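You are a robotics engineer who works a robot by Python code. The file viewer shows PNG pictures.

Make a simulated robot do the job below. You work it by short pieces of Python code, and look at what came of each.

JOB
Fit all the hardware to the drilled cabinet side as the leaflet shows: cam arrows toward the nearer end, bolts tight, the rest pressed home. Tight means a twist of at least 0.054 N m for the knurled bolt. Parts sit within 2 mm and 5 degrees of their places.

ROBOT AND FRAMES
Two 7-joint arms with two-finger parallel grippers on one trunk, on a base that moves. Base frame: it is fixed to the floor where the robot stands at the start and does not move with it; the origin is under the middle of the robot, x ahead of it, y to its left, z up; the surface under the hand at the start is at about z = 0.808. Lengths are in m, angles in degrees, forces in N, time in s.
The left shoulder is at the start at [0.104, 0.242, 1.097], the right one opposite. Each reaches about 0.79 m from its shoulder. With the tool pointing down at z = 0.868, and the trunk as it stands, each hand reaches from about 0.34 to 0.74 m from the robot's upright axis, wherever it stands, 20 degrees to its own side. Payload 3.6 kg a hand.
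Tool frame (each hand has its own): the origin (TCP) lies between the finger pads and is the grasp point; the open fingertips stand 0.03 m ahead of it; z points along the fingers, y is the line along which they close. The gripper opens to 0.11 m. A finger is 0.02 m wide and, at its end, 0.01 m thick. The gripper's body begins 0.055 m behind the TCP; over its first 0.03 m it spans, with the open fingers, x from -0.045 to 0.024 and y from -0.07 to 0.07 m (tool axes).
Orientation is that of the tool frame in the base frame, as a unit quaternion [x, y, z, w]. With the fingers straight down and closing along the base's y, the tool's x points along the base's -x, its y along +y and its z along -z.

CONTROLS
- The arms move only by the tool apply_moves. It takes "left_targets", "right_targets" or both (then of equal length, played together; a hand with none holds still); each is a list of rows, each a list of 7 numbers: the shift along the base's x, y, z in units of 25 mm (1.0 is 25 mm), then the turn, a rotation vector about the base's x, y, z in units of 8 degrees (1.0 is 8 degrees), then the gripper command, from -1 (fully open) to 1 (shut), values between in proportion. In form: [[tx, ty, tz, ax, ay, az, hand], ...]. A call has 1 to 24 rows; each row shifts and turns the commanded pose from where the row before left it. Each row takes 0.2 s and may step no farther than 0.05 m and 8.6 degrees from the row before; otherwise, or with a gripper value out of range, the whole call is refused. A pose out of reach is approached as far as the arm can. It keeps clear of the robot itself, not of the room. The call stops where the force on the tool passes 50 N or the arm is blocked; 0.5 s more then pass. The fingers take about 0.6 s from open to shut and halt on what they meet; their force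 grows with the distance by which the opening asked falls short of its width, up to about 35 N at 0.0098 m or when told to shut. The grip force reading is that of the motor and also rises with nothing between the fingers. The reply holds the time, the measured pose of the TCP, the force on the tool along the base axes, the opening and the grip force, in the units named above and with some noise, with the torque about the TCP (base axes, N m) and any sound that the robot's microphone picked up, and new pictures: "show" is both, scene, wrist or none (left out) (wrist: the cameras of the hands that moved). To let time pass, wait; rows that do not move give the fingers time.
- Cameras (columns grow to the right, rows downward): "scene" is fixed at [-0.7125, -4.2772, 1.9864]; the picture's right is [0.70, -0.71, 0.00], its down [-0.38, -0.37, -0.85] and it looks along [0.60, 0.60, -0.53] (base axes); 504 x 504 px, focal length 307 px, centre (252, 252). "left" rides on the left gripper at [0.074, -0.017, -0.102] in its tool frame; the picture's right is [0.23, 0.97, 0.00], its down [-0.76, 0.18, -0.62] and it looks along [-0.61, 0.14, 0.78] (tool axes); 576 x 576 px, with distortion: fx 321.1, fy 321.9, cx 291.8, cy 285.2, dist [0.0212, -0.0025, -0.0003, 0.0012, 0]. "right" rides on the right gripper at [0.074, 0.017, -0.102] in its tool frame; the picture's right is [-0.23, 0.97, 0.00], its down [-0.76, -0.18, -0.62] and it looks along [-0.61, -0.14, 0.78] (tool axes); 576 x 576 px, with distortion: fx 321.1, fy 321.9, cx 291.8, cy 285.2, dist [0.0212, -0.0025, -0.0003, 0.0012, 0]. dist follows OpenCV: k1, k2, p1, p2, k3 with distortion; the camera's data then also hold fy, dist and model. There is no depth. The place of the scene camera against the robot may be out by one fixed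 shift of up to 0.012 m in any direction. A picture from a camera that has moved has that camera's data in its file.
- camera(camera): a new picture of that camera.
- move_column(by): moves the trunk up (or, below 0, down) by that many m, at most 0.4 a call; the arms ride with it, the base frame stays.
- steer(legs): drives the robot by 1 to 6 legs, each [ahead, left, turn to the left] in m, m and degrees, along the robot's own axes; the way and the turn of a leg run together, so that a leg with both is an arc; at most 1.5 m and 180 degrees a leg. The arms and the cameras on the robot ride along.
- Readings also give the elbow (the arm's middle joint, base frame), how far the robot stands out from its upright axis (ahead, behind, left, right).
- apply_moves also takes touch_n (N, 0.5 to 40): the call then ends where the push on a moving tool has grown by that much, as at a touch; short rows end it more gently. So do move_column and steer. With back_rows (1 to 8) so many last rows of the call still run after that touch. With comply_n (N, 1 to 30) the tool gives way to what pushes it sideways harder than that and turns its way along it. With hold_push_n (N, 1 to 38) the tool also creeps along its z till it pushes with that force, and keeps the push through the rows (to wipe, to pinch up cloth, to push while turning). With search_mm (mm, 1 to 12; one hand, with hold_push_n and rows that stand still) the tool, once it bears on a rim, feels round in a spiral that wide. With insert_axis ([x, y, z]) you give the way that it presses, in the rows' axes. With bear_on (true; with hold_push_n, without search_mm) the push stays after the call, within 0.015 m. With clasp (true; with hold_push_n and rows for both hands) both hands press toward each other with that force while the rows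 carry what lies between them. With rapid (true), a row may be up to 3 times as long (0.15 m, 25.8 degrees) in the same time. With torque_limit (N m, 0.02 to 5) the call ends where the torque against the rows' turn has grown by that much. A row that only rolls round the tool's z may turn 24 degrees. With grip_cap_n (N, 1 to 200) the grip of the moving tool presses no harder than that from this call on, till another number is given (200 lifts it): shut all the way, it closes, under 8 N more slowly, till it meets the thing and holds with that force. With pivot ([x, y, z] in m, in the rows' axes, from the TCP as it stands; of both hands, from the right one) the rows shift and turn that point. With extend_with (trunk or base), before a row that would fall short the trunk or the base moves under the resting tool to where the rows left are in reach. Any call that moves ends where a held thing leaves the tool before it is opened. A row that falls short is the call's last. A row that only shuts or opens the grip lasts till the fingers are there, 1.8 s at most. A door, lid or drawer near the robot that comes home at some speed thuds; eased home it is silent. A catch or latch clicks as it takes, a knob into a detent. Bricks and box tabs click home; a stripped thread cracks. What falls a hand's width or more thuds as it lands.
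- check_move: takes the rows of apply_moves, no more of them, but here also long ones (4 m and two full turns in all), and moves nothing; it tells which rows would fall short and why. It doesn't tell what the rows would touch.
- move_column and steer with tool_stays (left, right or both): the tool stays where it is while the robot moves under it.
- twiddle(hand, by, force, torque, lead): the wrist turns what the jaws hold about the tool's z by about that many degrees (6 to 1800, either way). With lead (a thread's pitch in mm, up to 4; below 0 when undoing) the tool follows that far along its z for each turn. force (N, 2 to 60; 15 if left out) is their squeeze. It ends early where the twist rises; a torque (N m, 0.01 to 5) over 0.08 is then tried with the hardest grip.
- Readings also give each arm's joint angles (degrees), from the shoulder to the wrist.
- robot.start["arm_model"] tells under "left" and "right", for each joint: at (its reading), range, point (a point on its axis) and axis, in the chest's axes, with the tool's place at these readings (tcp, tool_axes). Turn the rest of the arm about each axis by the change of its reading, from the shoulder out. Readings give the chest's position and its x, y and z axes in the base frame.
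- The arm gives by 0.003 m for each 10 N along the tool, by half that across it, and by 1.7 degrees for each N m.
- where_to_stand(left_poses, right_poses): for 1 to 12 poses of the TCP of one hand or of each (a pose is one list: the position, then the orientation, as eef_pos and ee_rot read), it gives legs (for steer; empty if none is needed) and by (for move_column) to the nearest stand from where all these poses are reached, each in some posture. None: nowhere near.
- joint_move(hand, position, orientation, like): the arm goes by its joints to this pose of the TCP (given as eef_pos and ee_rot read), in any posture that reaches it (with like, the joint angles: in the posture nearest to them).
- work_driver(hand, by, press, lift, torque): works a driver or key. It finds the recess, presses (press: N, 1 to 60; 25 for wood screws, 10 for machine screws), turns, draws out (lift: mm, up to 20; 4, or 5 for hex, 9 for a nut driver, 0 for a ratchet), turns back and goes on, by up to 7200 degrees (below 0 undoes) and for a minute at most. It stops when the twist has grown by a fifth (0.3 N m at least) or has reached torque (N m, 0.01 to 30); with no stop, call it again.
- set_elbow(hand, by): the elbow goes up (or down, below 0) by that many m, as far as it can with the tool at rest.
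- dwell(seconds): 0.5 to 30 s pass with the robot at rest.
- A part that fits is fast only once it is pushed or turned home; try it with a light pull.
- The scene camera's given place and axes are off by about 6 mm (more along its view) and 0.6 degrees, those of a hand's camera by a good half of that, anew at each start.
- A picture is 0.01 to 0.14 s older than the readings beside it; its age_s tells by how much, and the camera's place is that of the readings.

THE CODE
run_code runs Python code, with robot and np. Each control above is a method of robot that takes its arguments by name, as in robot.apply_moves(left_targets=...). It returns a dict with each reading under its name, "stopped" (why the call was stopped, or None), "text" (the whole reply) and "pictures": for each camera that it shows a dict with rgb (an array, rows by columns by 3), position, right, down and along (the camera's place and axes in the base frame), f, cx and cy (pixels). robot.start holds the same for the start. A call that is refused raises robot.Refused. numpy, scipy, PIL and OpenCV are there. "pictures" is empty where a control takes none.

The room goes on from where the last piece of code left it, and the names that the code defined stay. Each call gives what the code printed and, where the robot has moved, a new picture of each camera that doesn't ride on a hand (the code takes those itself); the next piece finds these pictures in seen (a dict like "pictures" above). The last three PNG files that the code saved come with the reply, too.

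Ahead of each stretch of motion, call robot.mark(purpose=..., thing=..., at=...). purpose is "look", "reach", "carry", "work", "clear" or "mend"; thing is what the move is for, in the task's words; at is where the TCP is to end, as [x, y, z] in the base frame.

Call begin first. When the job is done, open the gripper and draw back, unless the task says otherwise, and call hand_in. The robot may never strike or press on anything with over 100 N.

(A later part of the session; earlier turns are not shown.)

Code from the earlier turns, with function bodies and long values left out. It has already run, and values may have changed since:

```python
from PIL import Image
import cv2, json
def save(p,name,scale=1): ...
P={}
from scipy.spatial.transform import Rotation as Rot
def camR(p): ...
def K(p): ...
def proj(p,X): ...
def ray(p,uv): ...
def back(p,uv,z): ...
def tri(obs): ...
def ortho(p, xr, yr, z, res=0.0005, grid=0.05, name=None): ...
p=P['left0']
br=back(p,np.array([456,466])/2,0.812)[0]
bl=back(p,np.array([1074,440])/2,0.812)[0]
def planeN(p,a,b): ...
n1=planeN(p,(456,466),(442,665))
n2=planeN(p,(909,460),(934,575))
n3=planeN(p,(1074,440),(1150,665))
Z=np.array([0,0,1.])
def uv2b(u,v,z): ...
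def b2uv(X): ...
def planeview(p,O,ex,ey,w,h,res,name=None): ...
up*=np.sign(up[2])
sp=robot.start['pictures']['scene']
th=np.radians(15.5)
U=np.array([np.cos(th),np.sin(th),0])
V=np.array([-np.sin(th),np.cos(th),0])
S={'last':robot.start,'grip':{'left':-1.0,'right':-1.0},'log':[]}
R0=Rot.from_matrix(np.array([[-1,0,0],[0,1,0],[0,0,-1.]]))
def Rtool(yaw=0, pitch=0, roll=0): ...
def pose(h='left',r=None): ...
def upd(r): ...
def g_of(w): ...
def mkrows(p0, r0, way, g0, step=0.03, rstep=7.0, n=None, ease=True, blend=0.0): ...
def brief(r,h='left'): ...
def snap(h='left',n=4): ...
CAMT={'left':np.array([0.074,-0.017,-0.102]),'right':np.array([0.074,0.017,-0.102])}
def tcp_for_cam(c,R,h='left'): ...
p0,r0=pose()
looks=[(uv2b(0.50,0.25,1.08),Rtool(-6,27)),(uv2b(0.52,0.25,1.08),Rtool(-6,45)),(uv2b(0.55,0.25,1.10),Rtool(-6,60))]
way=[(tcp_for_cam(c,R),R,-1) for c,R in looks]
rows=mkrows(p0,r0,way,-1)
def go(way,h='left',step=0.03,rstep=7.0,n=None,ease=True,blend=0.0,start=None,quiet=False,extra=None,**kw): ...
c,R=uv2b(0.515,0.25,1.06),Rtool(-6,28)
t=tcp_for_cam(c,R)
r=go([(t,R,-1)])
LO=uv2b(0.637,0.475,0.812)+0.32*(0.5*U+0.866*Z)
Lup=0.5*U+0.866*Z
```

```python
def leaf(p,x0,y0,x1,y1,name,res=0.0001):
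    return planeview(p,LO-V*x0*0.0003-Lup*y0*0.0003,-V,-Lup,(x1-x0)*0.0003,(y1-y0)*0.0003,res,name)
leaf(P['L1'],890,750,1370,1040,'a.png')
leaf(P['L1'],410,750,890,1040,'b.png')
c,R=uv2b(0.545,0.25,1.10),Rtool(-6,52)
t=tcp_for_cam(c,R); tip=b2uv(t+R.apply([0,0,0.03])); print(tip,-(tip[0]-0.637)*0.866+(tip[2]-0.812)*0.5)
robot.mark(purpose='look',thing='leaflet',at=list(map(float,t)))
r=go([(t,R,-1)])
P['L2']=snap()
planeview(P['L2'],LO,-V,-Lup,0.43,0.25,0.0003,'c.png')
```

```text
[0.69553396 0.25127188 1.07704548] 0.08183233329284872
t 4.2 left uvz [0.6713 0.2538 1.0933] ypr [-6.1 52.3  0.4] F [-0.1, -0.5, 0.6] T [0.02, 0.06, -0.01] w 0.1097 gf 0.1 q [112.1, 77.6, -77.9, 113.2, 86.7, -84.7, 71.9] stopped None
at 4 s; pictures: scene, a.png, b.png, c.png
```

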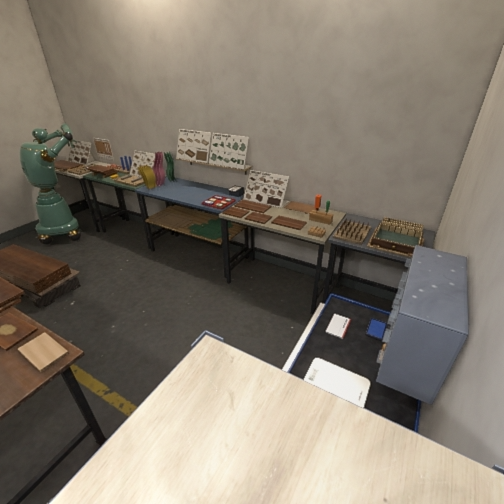

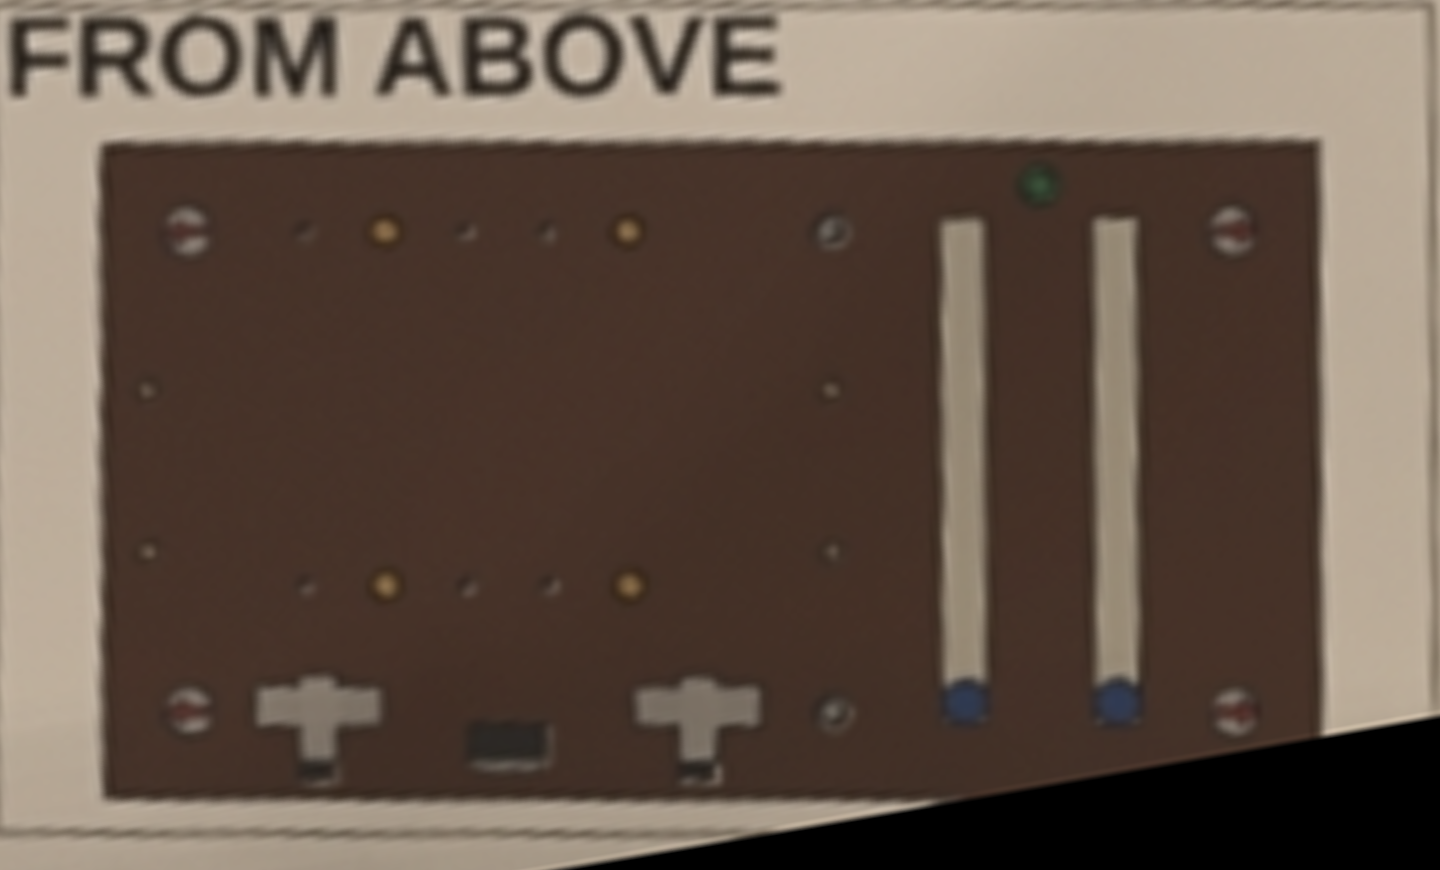

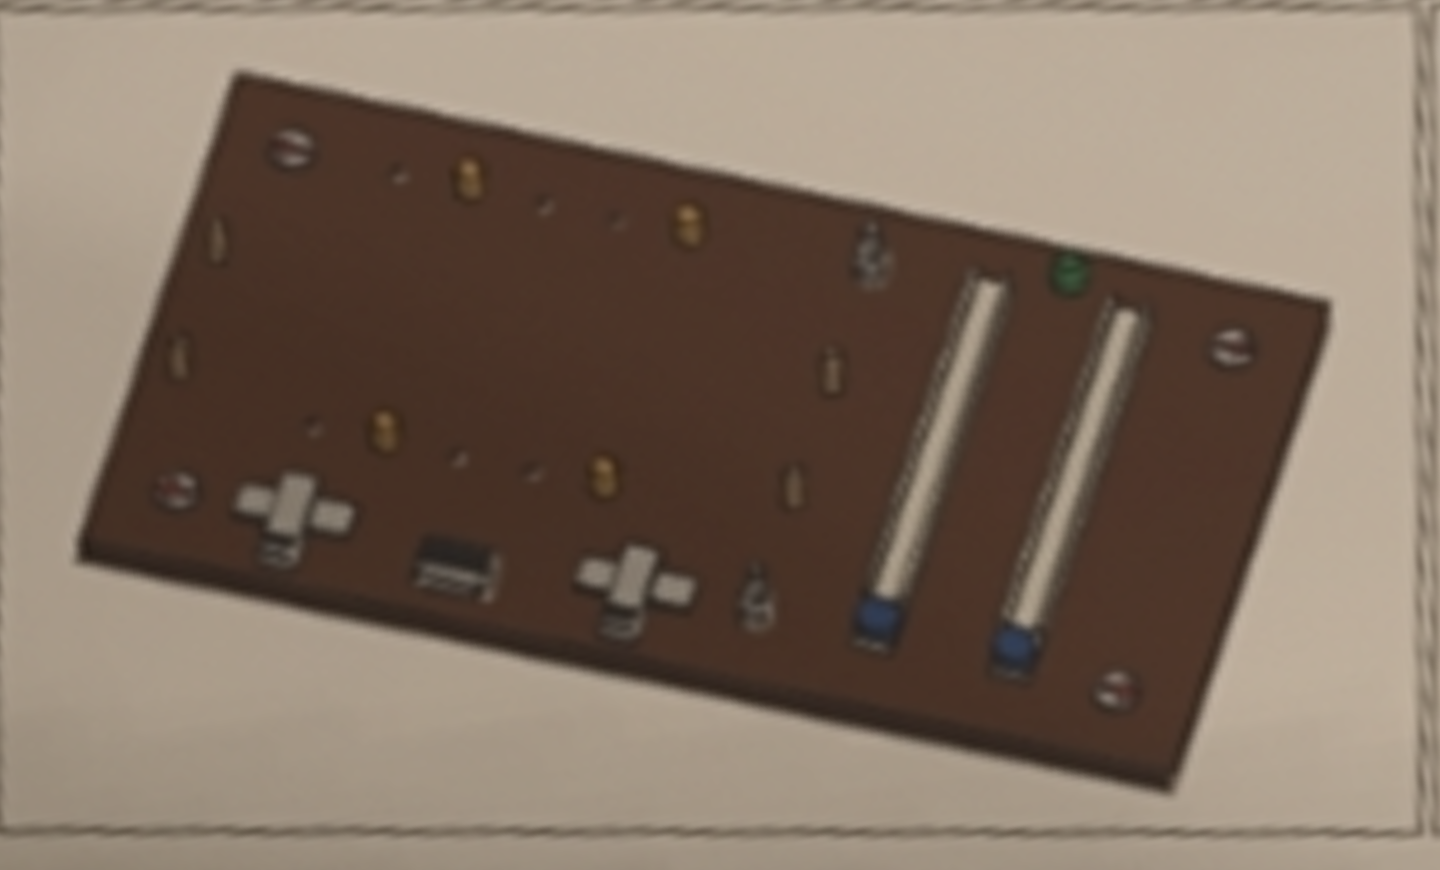

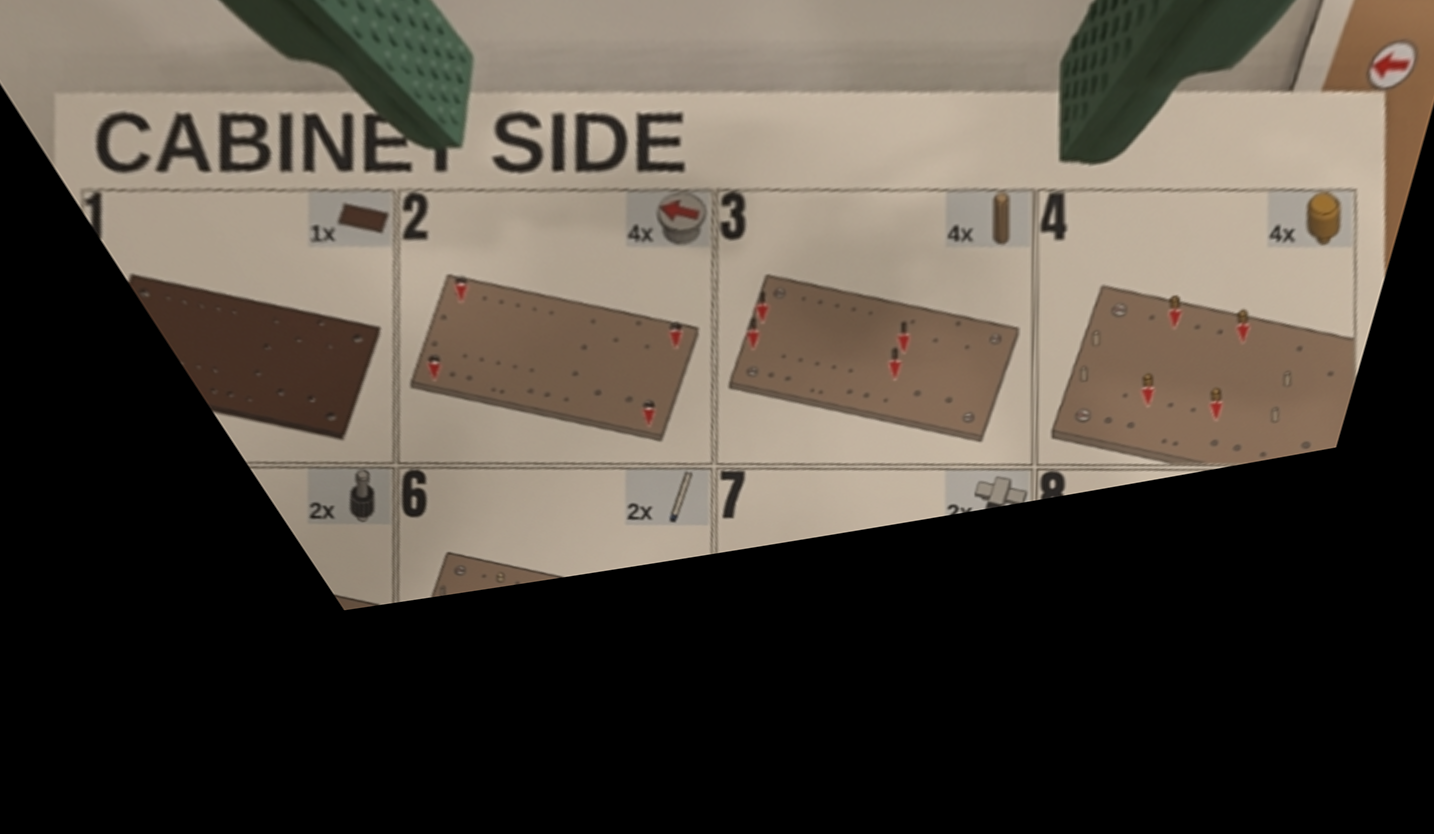

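```python
save(P['L2'],'a.png',2)
leaf(P['L2'],400,185,1040,470,'b.png',0.00013)
leaf(P['L1'],720,470,1370,750,'c.png',0.00013)
```

```text
at 4 s; pictures: a.png, b.png, c.png
```

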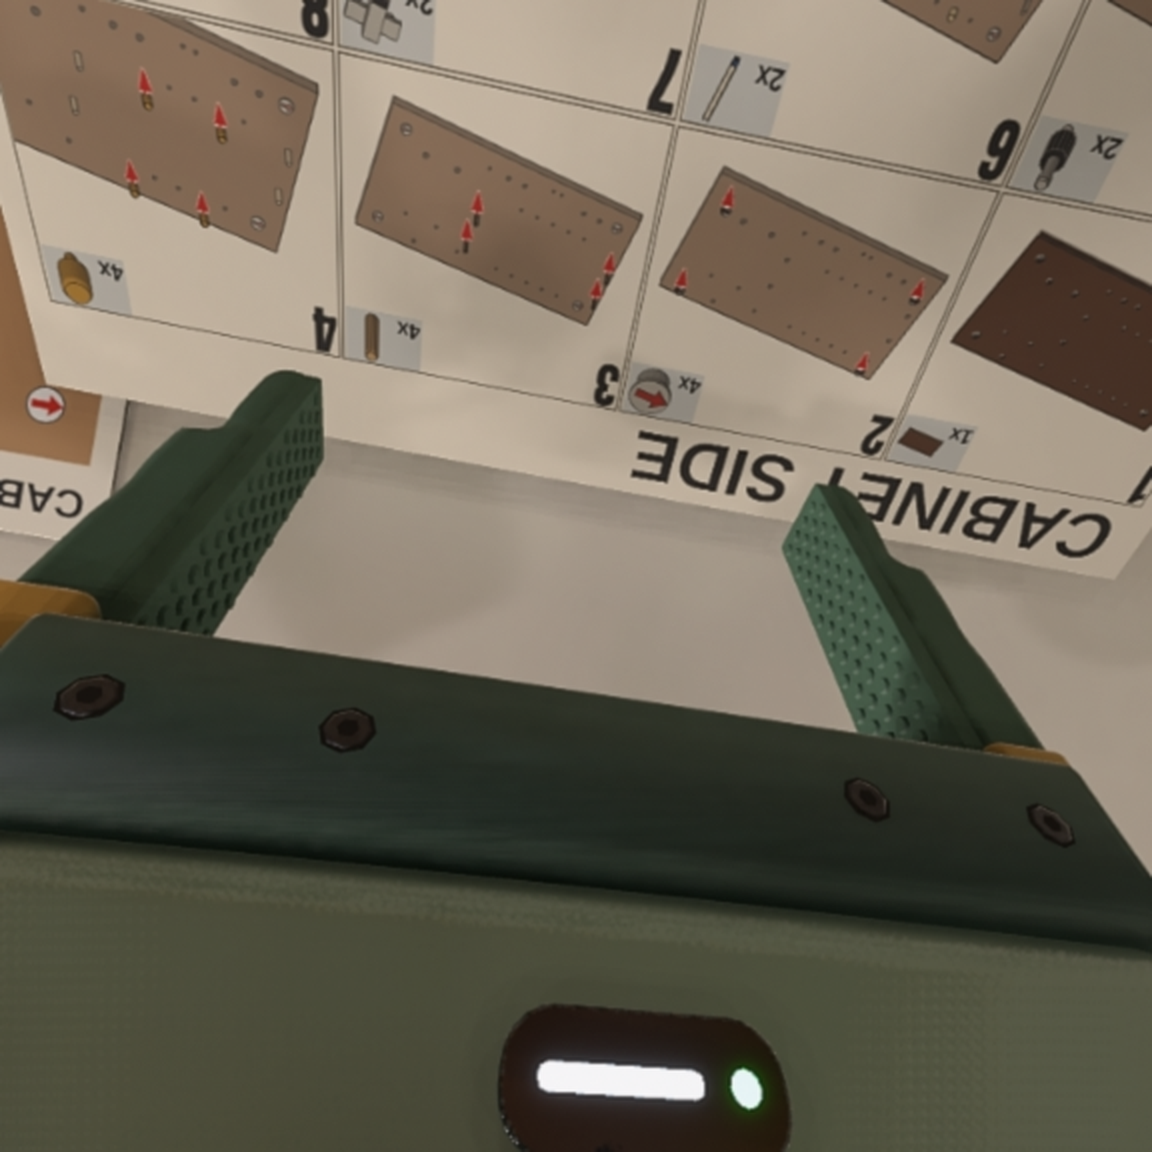

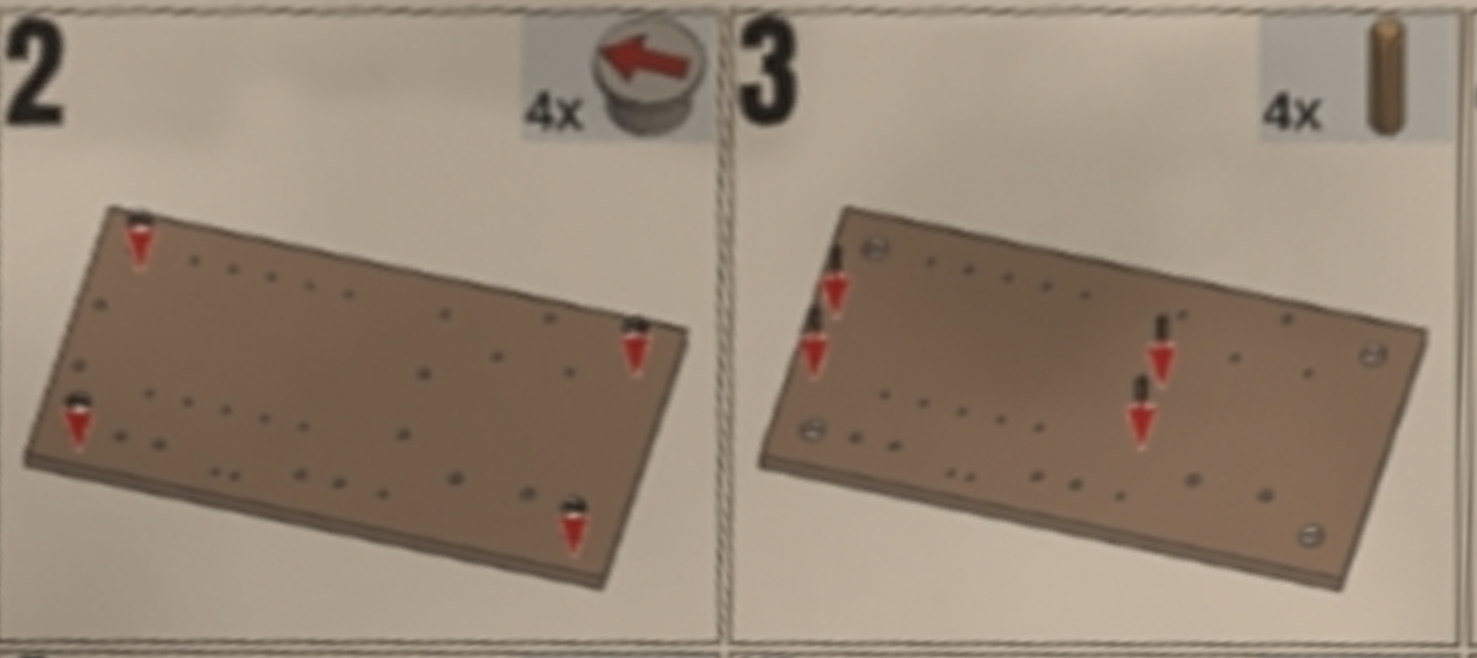

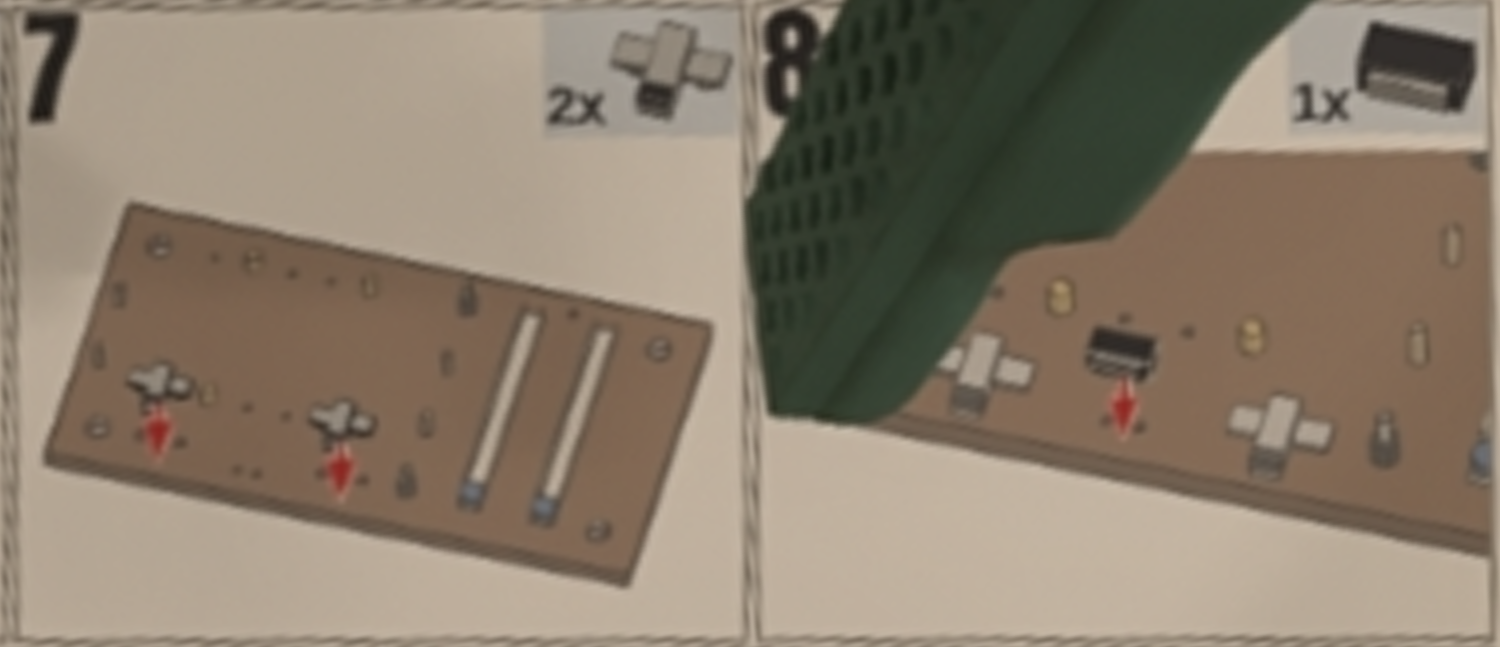

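```python
off=np.array([42,0])
def scpx(x,y): return (np.array([x,y])-off)/7+[10,110]
X,e=tri([(P['L2'],np.array([110,552])/2),(sp,scpx(585,190))]); print(b2uv(X),e)
for q in [(700,203),(730,350),(610,330)]:
    d=ray(sp,scpx(*q))[0]; t=(b2uv(X)[0]-sp['position']@U)/(d@U); print(b2uv(sp['position']+t*d))
AM=robot.start['arm_model']
def chest(r=None):
    r=r or S['last']; return np.array(r['chest position']),np.array(r['chest axes']).T
def fk(h,q,r=None,all=False):
    m=AM[h]; Rm=np.eye(3); t=np.zeros(3); pts=[]; axs=[]
    for i in range(7):
        a=np.array(m['axis'][i]); a=a/np.linalg.norm(a); pt=np.array(m['point'][i])
        pts.append(Rm@pt+t); axs.append(Rm@a)
        Ri=Rot.from_rotvec(a*np.radians(q[i]-m['at'][i])).as_matrix()
        t=t+Rm@(pt-Ri@pt); Rm=Rm@Ri
    cp,cR=chest(r)
    p=cp+cR@(Rm@np.array(m['tcp'])+t); R=cR@Rm@np.array(m['tool_axes']).T
    if all: return p,R,np.array([cp+cR@x for x in pts]),np.array([cR@x for x in axs])
    return p,R
p,R=fk('left',S['last']['left_joint angles']); print(p,pose()[0],np.degrees((Rot.from_matrix(R)*pose()[1].inv()).magnitude()))
from scipy.optimize import least_squares
def ik(h,p,R,q0,r=None,wq=0.002):
    lo,hi=np.array(AM[h]['range']).T; q0=np.clip(q0,lo+1,hi-1)
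    def f(q):
        pp,RR=fk(h,q,r); return np.r_[(pp-p)*100,(Rot.from_matrix(RR)*R.inv()).as_rotvec()*20,wq*np.radians(q-q0)*10]
    s=least_squares(f,q0,bounds=(lo,hi)); return s.x,np.linalg.norm(s.fun[:3])/100,np.degrees(np.linalg.norm(s.fun[3:6])/20)
for nm,(u,v) in dict(camA=(0.36,-0.16),run=(0.6,-0.22),bump=(0.66,-0.1),pfl=(0.55,0.5),pnl=(0.36,0.5),pnr=(0.36,0.09)).items():
    for yaw in [-60,-30,0,30]:
        q,e1,e2=ik('left',uv2b(u,v,0.865),Rtool(yaw),np.array([110,70,-85,100,120,-100,74.]))
        print(nm,yaw,np.round(q),round(e1,4),round(e2,1))
```

```text
[0.82882925 0.06086744 1.12423638] [array([-0.02, -0.84]), array([-0.  , -0.06])]
[ 0.82882925 -0.26747045  1.13316592]
[ 0.82882925 -0.24992757  0.86322244]
[0.82882925 0.10175558 0.85556544]
[0.57859753 0.42327043 1.09485602] [0.5791 0.424  1.0933] 0.2033296803598127
camA -60 [ 102.    3.  -96.  104.  118. -101.   88.] 0.0 0.0
camA -30 [ 106.    3. -100.  104.  119.  -96.  116.] 0.0 0.0
camA 0 [ 109.    2. -103.  104.  120.  -91.  144.] 0.0 0.0
camA 30 [ 113.    1. -107.  104.  121.  -85.  171.] 0.0 0.0
run -60 [  99.  -23.  -90.   12.  119. -103.   23.] 0.0036 1.0
run -30 [  99.  -23.  -90.   12.  119. -103.   53.] 0.0035 1.0
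run 0 [  99.  -23.  -90.   12.  119. -103.   83.] 0.0035 1.0
run 30 [  99.  -23.  -90.   12.  119. -103.  113.] 0.0035 1.0
bump -60 [  98.    3.  -86.   41.  118. -107.   27.] 0.0 0.0
bump -30 [  99.    3.  -89.   41.  119. -105.   56.] 0.0 0.0
bump 0 [ 100.    3.  -92.   41.  121. -104.   85.] 0.0 0.0
bump 30 [ 101.    3.  -95.   41.  124. -102.  115.] 0.0 0.0
pfl -60 [102.  92. -96.  83. 121. -99. -24.] 0.0 0.0
pfl -30 [102.  92. -96.  83. 121. -99.   6.] 0.0 0.0
pfl 0 [101.  92. -96.  83. 121. -99.  36.] 0.0 0.0
pfl 30 [101.  92. -95.  83. 121. -99.  66.] 0.0 0.0
pnl -60 [ 119.  130. -104.  119.  118. -114.  -17.] 0.0 0.0
pnl -30 [ 113.  129. -102.  119.  117. -108.   11.] 0.0 0.0
pnl 0 [ 108.  128. -100.  119.  117. -104.   39.] 0.0 0.0
pnl 30 [103. 128. -98. 119. 117. -99.  67.] 0.0 0.0
pnr -60 [ 122.   47. -121.  144.  109.  -83.   74.] 0.0062 1.7
pnr -30 [ 123.   46. -122.  144.  109.  -82.  104.] 0.0062 1.7
pnr 0 [ 123.   46. -122.  144.  109.  -82.  133.] 0.0062 1.7
pnr 30 [ 124.   46. -123.  144.  109.  -81.  163.] 0.0062 1.7
at 4 s; pictures: none, as the robot has not moved
```

```python
c,R=uv2b(0.55,-0.03,1.06),Rtool(-14,52)
t=tcp_for_cam(c,R); print(b2uv(t))
pl,rl=pose('left'); pr,rr=pose('right')
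n=11
L=mkrows(pl,rl,[(t,R,-1)],-1,n=n); Rr=mkrows(pr,rr,[(np.array([0.36,-0.42,1.13]),rr,-1)],-1,n=n)
print(robot.check_move(left_targets=L,right_targets=Rr)['text'])
poses=[list(uv2b(u,v,z))+list(Rtool(y).as_quat()) for u,v,z,y in [(0.587,-0.217,0.855,0),(0.66,-0.1,0.86,0),(0.555,0.505,0.865,0),(0.365,0.505,0.865,0),(0.365,0.091,0.865,0),(0.365,0.25,0.87,0),(0.365,0.25,0.93,0),(0.37,-0.2,0.86,0)]]
print(robot.where_to_stand(left_poses=[[float(x) for x in p] for p in poses]))
```

```text
[ 0.67630788 -0.04397166  1.05551533]
right hand would fall short: row 8, 9, 10, 11 (row 8: joint 1, 7 at its end (1 is at the shoulder); short by 0.033 m and 0.0 degrees; another posture of the arm reaches the last pose; with extend_with the robot looks for a place from which the rows are in reach)
{'stopped': None, 'text': 'legs: [[0.075, 0.075, 0.0], [0.0, 0.0, -60.0]]\nby: 0.2', 'legs': [[0.075, 0.075, 0.0], [0.0, 0.0, -60.0]], 'by': 0.2, 'pictures': {}}
at 4 s; pictures: scene
```

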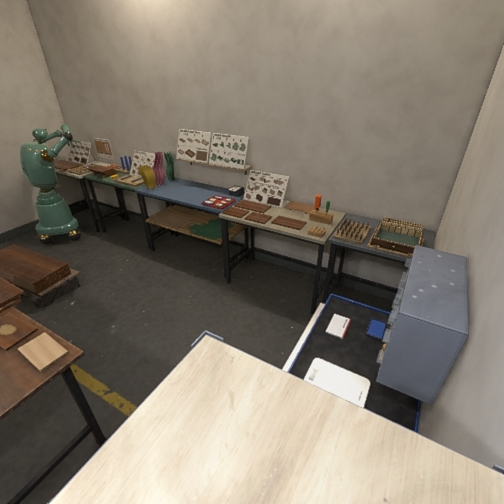

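```python
Rp=Rot.from_euler('z',-55,degrees=True)*rr
tp=np.array([0.37,-0.44,1.10])
Rr=mkrows(pr,rr,[(tp,Rp,-1)],-1,n=13); L=mkrows(pl,rl,[(t,R,-1)],-1,n=13)
ck=robot.check_move(left_targets=L,right_targets=Rr)['text']; print(ck)
if ck.startswith('every'):
    robot.mark(purpose='look',thing='plan sheet on the wall',at=list(map(float,t)))
    r=upd(robot.apply_moves(left_targets=L,right_targets=Rr)); brief(r); brief(r,'right')
    P['L3']=snap()
    planeview(P['L3'],uv2b(0.83,0.10,1.16),-V,-Z,0.42,0.36,0.0003,'a.png')
    save(P['L3'],'b.png',2)
```

```text
every row is in reach
t 7.9 left uvz [ 0.6744 -0.0449  1.0568] ypr [-13.7  51.8   0. ] F [0.1, -0.3, -0.6] T [0.02, 0.02, 0.02] w 0.1097 gf 0.1 q [110.9, 33.1, -85.9, 100.3, 77.2, -94.0, 99.9] stopped None
t 7.9 right uvz [ 0.2377 -0.5227  1.1001] ypr [-70.3   0.   -0.3] F [0.2, -0.2, 0.7] T [0.04, -0.01, 0.01] w 0.1102 gf 0.0 q [168.0, 83.5, -120.9, 112.4, -144.5, 164.3, -167.8] stopped None
at 8 s; pictures: scene, a.png, b.png
```

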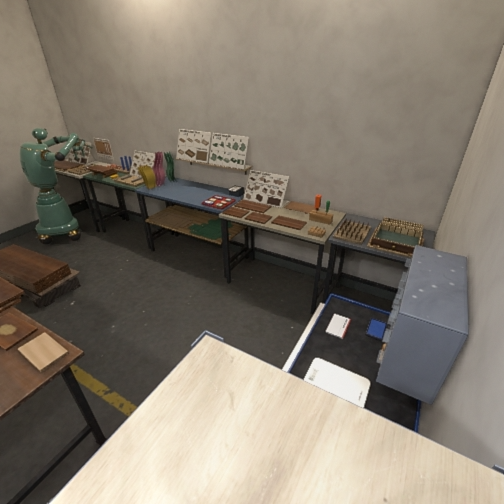

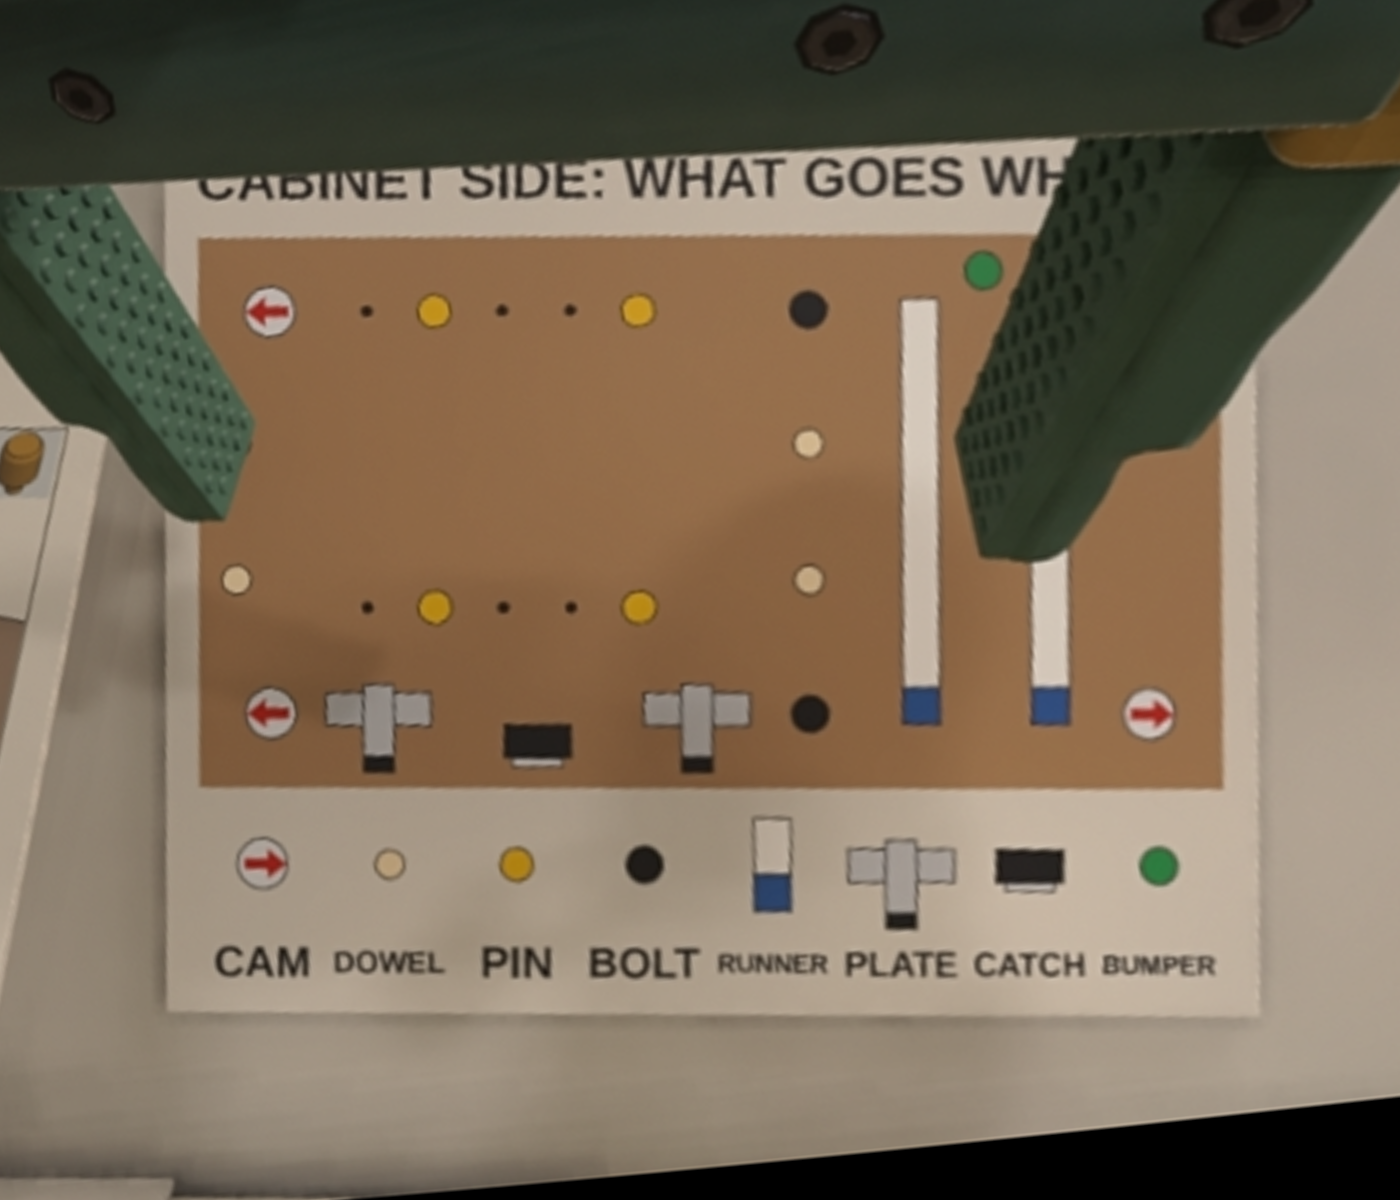

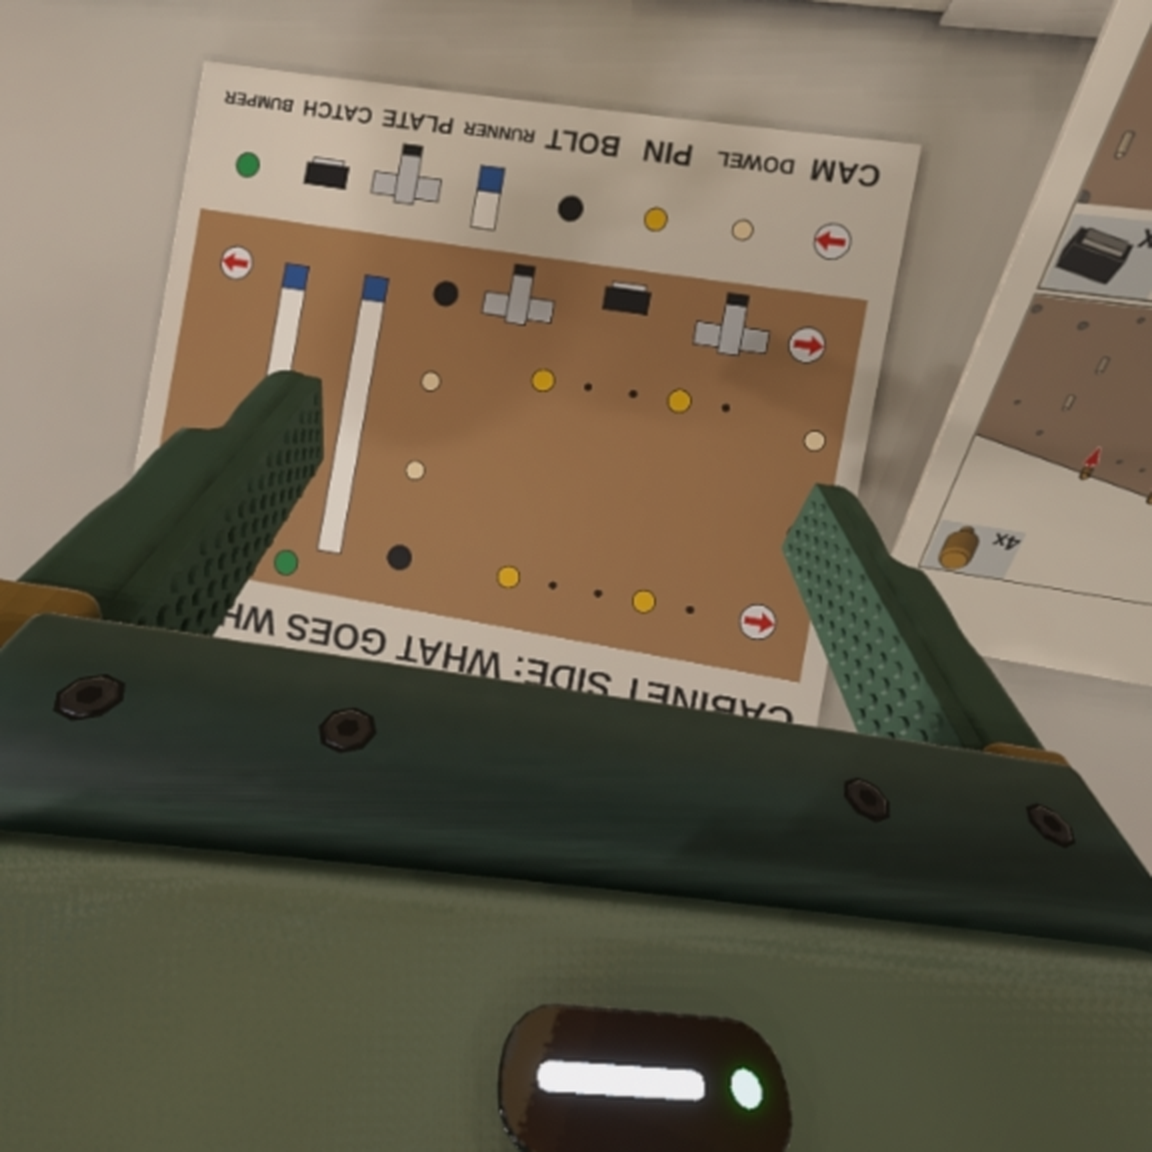

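```python
robot.mark(purpose='reach',thing='cams in the tray',at=list(map(float,pose()[0])))
r=upd(robot.move_column(by=0.12,tool_stays='left')); print(r['text'])
def shoulder():
    cp,cR=chest(); return b2uv(cp+cR@np.array([0.0193,0.2416,0.0]))
print(shoulder())
```

```text
t: 10.4
left_eef_pos: [0.6623, 0.1372, 1.0567]
left_ee_rot: [-0.014, 0.899, 0.007, 0.437]
left_force: [-0.3, -0.5, 0.6]
left_ft_torque: [-0.01, 0.0, -0.01]
left_width: 0.1097
left_finger_force: 0.1
left_joint angles: [94.1, 29.7, -93.7, 90.4, 59.3, -77.4, 98.3]
left_elbow: [0.3482, 0.3707, 1.2014]
right_eef_pos: [0.3694, -0.4397, 1.221]
right_ee_rot: [0.46, 0.888, 0.0, 0.003]
right_force: [0.1, 1.4, -0.7]
right_ft_torque: [-0.01, 0.0, -0.04]
right_width: 0.1102
right_finger_force: 0.0
right_joint angles: [148.3, 77.8, -111.9, 104.9, -135.8, 152.3, -159.9]
right_elbow: [0.1289, -0.542, 1.2823]
trunk travel left (down, up): [-0.335, 0.428]
robot x, y, heading: [-0.0025, -0.001, 0.2]
stands out: [0.694, 0.275, 0.436, 0.607]
chest position: [0.0438, -0.0001, 1.2188]
chest axes: [[0.9927, 0.0001, -0.1203], [0.0, 1.0, 0.0002], [0.1203, -0.0002, 0.9927]]
[0.1252079  0.21589352 1.21652653]
at 10 s; pictures: scene
```

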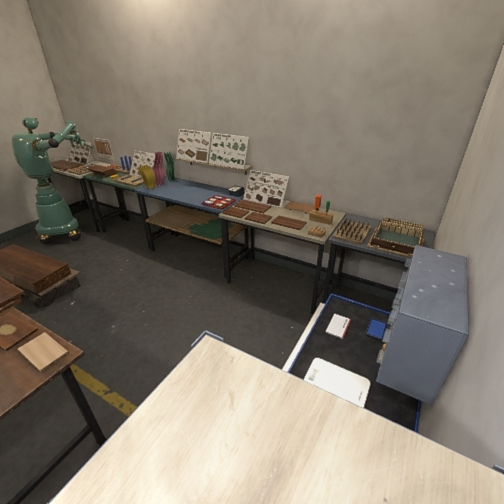

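```python
pts=dict(camA=(0.37,-0.16,0),camD=(0.58,-0.13,0),bolt=(0.38,-0.215,0),run=(0.587,-0.217,0),bump=(0.65,-0.10,0),catch=(0.65,-0.04,90),pfl=(0.555,0.505,0),pnl=(0.365,0.505,0),pnr=(0.365,0.091,0),pnb=(0.365,0.25,0),pcat=(0.352,0.38,90))
def fake(du,dv,dth):
    r=dict(S['last']); cp,cR=chest(); Rz=Rot.from_euler('z',dth,degrees=True).as_matrix()
    r['chest position']=Rz@cp+du*U+dv*V; r['chest axes']=(Rz@cR).T; return r
for cand in [(0,0,0),(0.02,-0.08,0),(0.0,-0.04,-12),(0,0,-20)]:
    r=fake(*cand); print(cand,b2uv(chest(r)[0]+chest(r)[1]@np.array([0.0193,0.2416,0])))
    for nm,(u,v,yaw) in pts.items():
        q,e1,e2=ik('left',uv2b(u,v,0.86),Rtool(yaw),np.array([90,50,-95,90,100,-85,74.]),r)
        print('   ',nm,np.round(q),round(e1,4))
```

```text
(0, 0, 0) [0.1252079  0.21589352 1.21652653]
    camA [  83.    1. -105.   86.  103.  -88.  130.] 0.0
    camD [ 80.  -7. -92.  29. 108. -90.  80.] 0.0
    bolt [  82.   -9. -103.   69.  106.  -89.  123.] 0.0
    run [ 80. -21. -94.  11. 107. -80.  72.] 0.0289
    bump [ 80. -10. -84.  11. 102. -84.  61.] 0.0177
    catch [ 81.  -5. -91.  11. 112. -88. 148.] 0.0024
    pfl [ 74.  76. -95.  62. 119. -75.  21.] 0.0
    pnl [  84.  109. -114.  105.  101.  -63.   30.] 0.0
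    pnr [  78.   49. -106.  128.   88.  -90.  127.] 0.0
    pnb [  76.   81. -107.  133.   82.  -78.   96.] 0.0
    pcat [  79.  102. -112.  126.   86.  -66.  153.] 0.0
(0.02, -0.08, 0) [0.1452079  0.13589352 1.21652653]
    camA [  83.   15. -107.  106.   97.  -89.  138.] 0.0
    camD [ 82.  16. -98.  66. 107. -87.  93.] 0.0
    bolt [  83.    5. -106.   93.  101.  -88.  134.] 0.0
    run [ 80.  -5. -93.  35. 108. -90.  84.] 0.0
    bump [ 81.  11. -92.  42. 110. -89.  74.] 0.0
    catch [  85.   22. -103.   55.  115.  -82.  163.] 0.0
    pfl [ 67.  76. -90.  45. 127. -77.   3.] 0.0
    pnl [  91.  112. -119.   91.  109.  -65.   11.] 0.0
    pnr [  74.   66. -106.  136.   81.  -86.  118.] 0.0
    pnb [  76.   97. -111.  132.   81.  -69.   77.] 0.0
    pcat [  79.  112. -113.  118.   92.  -61.  131.] 0.0
(0.0, -0.04, -12) [0.16735859 0.14514355 1.21652653]
    camA [  83.   23. -106.  107.   97.  -88.  142.] 0.0
    camD [ 83.  28. -99.  71. 108. -85.  97.] 0.0
    bolt [  84.   14. -105.   95.  101.  -87.  137.] 0.0
    run [ 81.   8. -94.  44. 110. -89.  90.] 0.0
    bump [ 81.  25. -94.  51. 111. -87.  80.] 0.0
    catch [  86.   35. -105.   63.  115.  -79.  168.] 0.0
    pfl [  77.   92. -113.   57.  134.  -66.    3.] 0.0
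    pnl [  94.  129. -121.   97.  106.  -66.   13.] 0.0
    pnr [  72.   74. -107.  139.   78.  -84.  125.] 0.0
    pnb [  76.  107. -117.  136.   74.  -65.   83.] 0.0
    pcat [  81.  125. -120.  122.   88.  -57.  134.] 0.0
(0, 0, -20) [0.19149687 0.16004993 1.21652653]
    camA [  84.   26. -106.  107.   97.  -87.  146.] 0.0
    camD [ 83.  34. -99.  75. 107. -84. 102.] 0.0
    bolt [  85.   18. -105.   94.  101.  -86.  141.] 0.0
    run [ 82.  15. -95.  48. 110. -88.  96.] 0.0
    bump [ 82.  33. -95.  58. 111. -85.  86.] 0.0
    catch [  91.   42. -115.   69.  117.  -73.  172.] 0.0
    pfl [  99.  107. -126.   69.  122.  -68.   12.] 0.0
    pnl [  92.  141. -123.  103.  103.  -64.   15.] 0.0
    pnr [  70.   76. -107.  142.   74.  -84.  135.] 0.0
    pnb [  77.  112. -123.  141.   67.  -63.   92.] 0.0
    pcat [  84.  136. -126.  127.   82.  -57.  138.] 0.0
at 10 s; pictures: none, as the robot has not moved
```

```python
robot.mark(purpose='reach',thing='first cam in the tray',at=list(map(float,uv2b(0.37,-0.16,0.86))))
r=upd(robot.steer(legs=[[0.038,-0.072,0.0]])); print(r['text']); print(shoulder())
r=go([(uv2b(0.575,-0.115,0.975),Rtool(0,0),g_of(0.11))])
P['T1']=snap()
def orthouv(p,ur,vr,z,res=0.0003,grid=0.05,name=None,marks=None):
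    im=np.ascontiguousarray(planeview(p,uv2b(ur[1],vr[1],z),-V,-U,vr[1]-vr[0],ur[1]-ur[0],res))
    if grid:
        for u in np.arange(np.ceil(ur[0]/grid)*grid,ur[1],grid):
            rr_=int(round((ur[1]-u)/res)); cv2.putText(im,'%.3f'%u,(2,rr_+4),0,0.4,(0,255,255),1)
            for v in np.arange(np.ceil(vr[0]/grid)*grid,vr[1],grid):
                c=int(round((vr[1]-v)/res)); cv2.circle(im,(c,rr_),1,(0,255,255),-1)
        for v in np.arange(np.ceil(vr[0]/grid)*grid,vr[1],grid):
            c=int(round((vr[1]-v)/res)); cv2.putText(im,'%.3f'%v,(c-20,12),0,0.4,(0,255,255),1)
    for m in marks or []:
        cv2.drawMarker(im,(int(round((vr[1]-m[1])/res)),int(round((ur[1]-m[0])/res))),(0,255,0),cv2.MARKER_CROSS,12,1)
    if name: Image.fromarray(im).save(name)
    return im
save(P['T1'],'a.png',2)
orthouv(P['T1'],(0.47,0.72),(-0.27,0.12),0.83,name='b.png')
```

```text
t: 11.9
left_eef_pos: [0.7012, 0.0662, 1.0575]
left_ee_rot: [-0.013, 0.9, 0.007, 0.437]
left_force: [0.1, 0.4, 0.3]
left_ft_torque: [-0.01, 0.0, 0.01]
left_width: 0.1097
left_finger_force: 0.1
left_joint angles: [94.2, 29.7, -93.7, 90.5, 59.3, -77.4, 98.3]
left_elbow: [0.3876, 0.2946, 1.2006]
right_eef_pos: [0.408, -0.5125, 1.2201]
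right_ee_rot: [0.461, 0.887, 0.001, -0.001]
right_force: [0.8, 1.0, -0.9]
right_ft_torque: [0.01, 0.01, -0.04]
right_width: 0.1102
right_finger_force: 0.1
right_joint angles: [148.3, 77.7, -112.0, 104.7, -135.7, 152.3, -160.1]
right_elbow: [0.1706, -0.6125, 1.2808]
trunk travel left (down, up): [-0.332, 0.431]
robot x, y, heading: [0.0395, -0.0729, -0.2]
stands out: [0.695, 0.312, 0.436, 0.607]
chest position: [0.083, -0.0726, 1.2186]
chest axes: [[0.9927, -0.0002, -0.1209], [0.0003, 1.0, 0.0008], [0.1209, -0.0008, 0.9927]]
[0.14367573 0.13552962 1.21645991]
t 14.1 left uvz [ 0.5744 -0.1154  0.9734] ypr [0.  0.  0.1] F [-0.4, 0.7, -0.1] T [0.04, 0.05, 0.02] w 0.1097 gf 0.0 q [93.0, 22.8, -93.7, 78.5, 119.0, -101.5, 102.9] stopped None
at 14 s; pictures: scene, a.png, b.png
```

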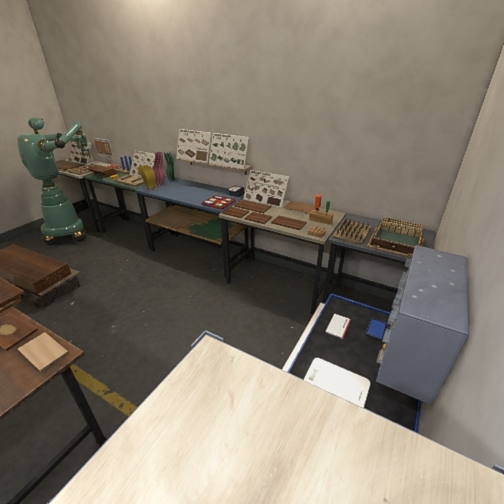

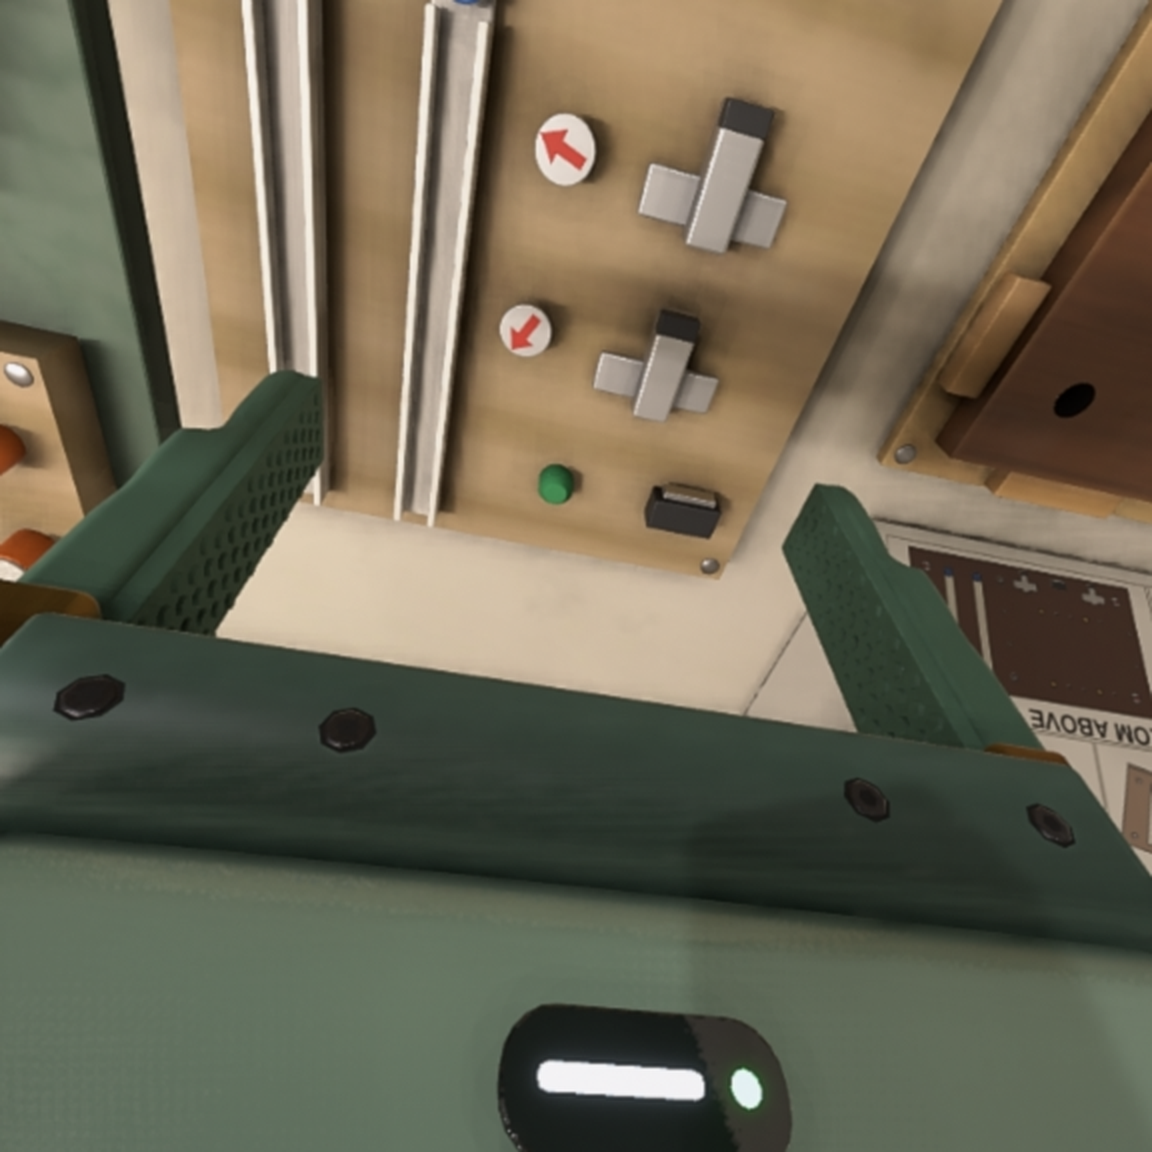

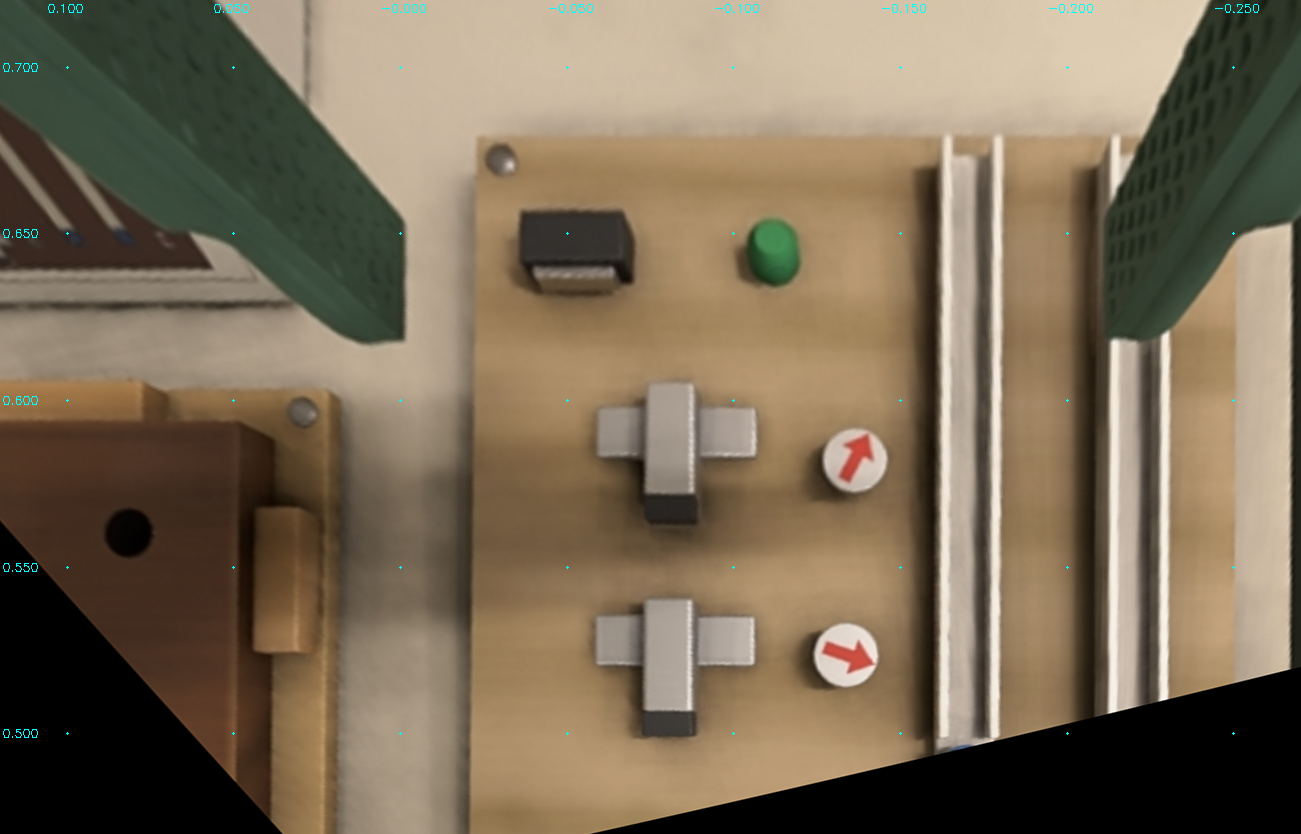

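```python
r=go([(uv2b(0.395,-0.125,0.975),Rtool(-35,0),g_of(0.11))])
P['T2']=snap()
save(P['T2'],'a.png',2)
orthouv(P['T2'],(0.30,0.62),(-0.28,0.10),0.83,name='b.png')
```

```text
t 16.7 left uvz [ 0.3949 -0.124   0.9772] ypr [-34.8  -0.    0. ] F [-0.8, 0.9, 0.4] T [-0.01, -0.02, 0.04] w 0.1097 gf 0.1 q [94.1, 24.7, -96.6, 116.6, 115.8, -101.4, 104.3] stopped None
at 17 s; pictures: scene, a.png, b.png
```

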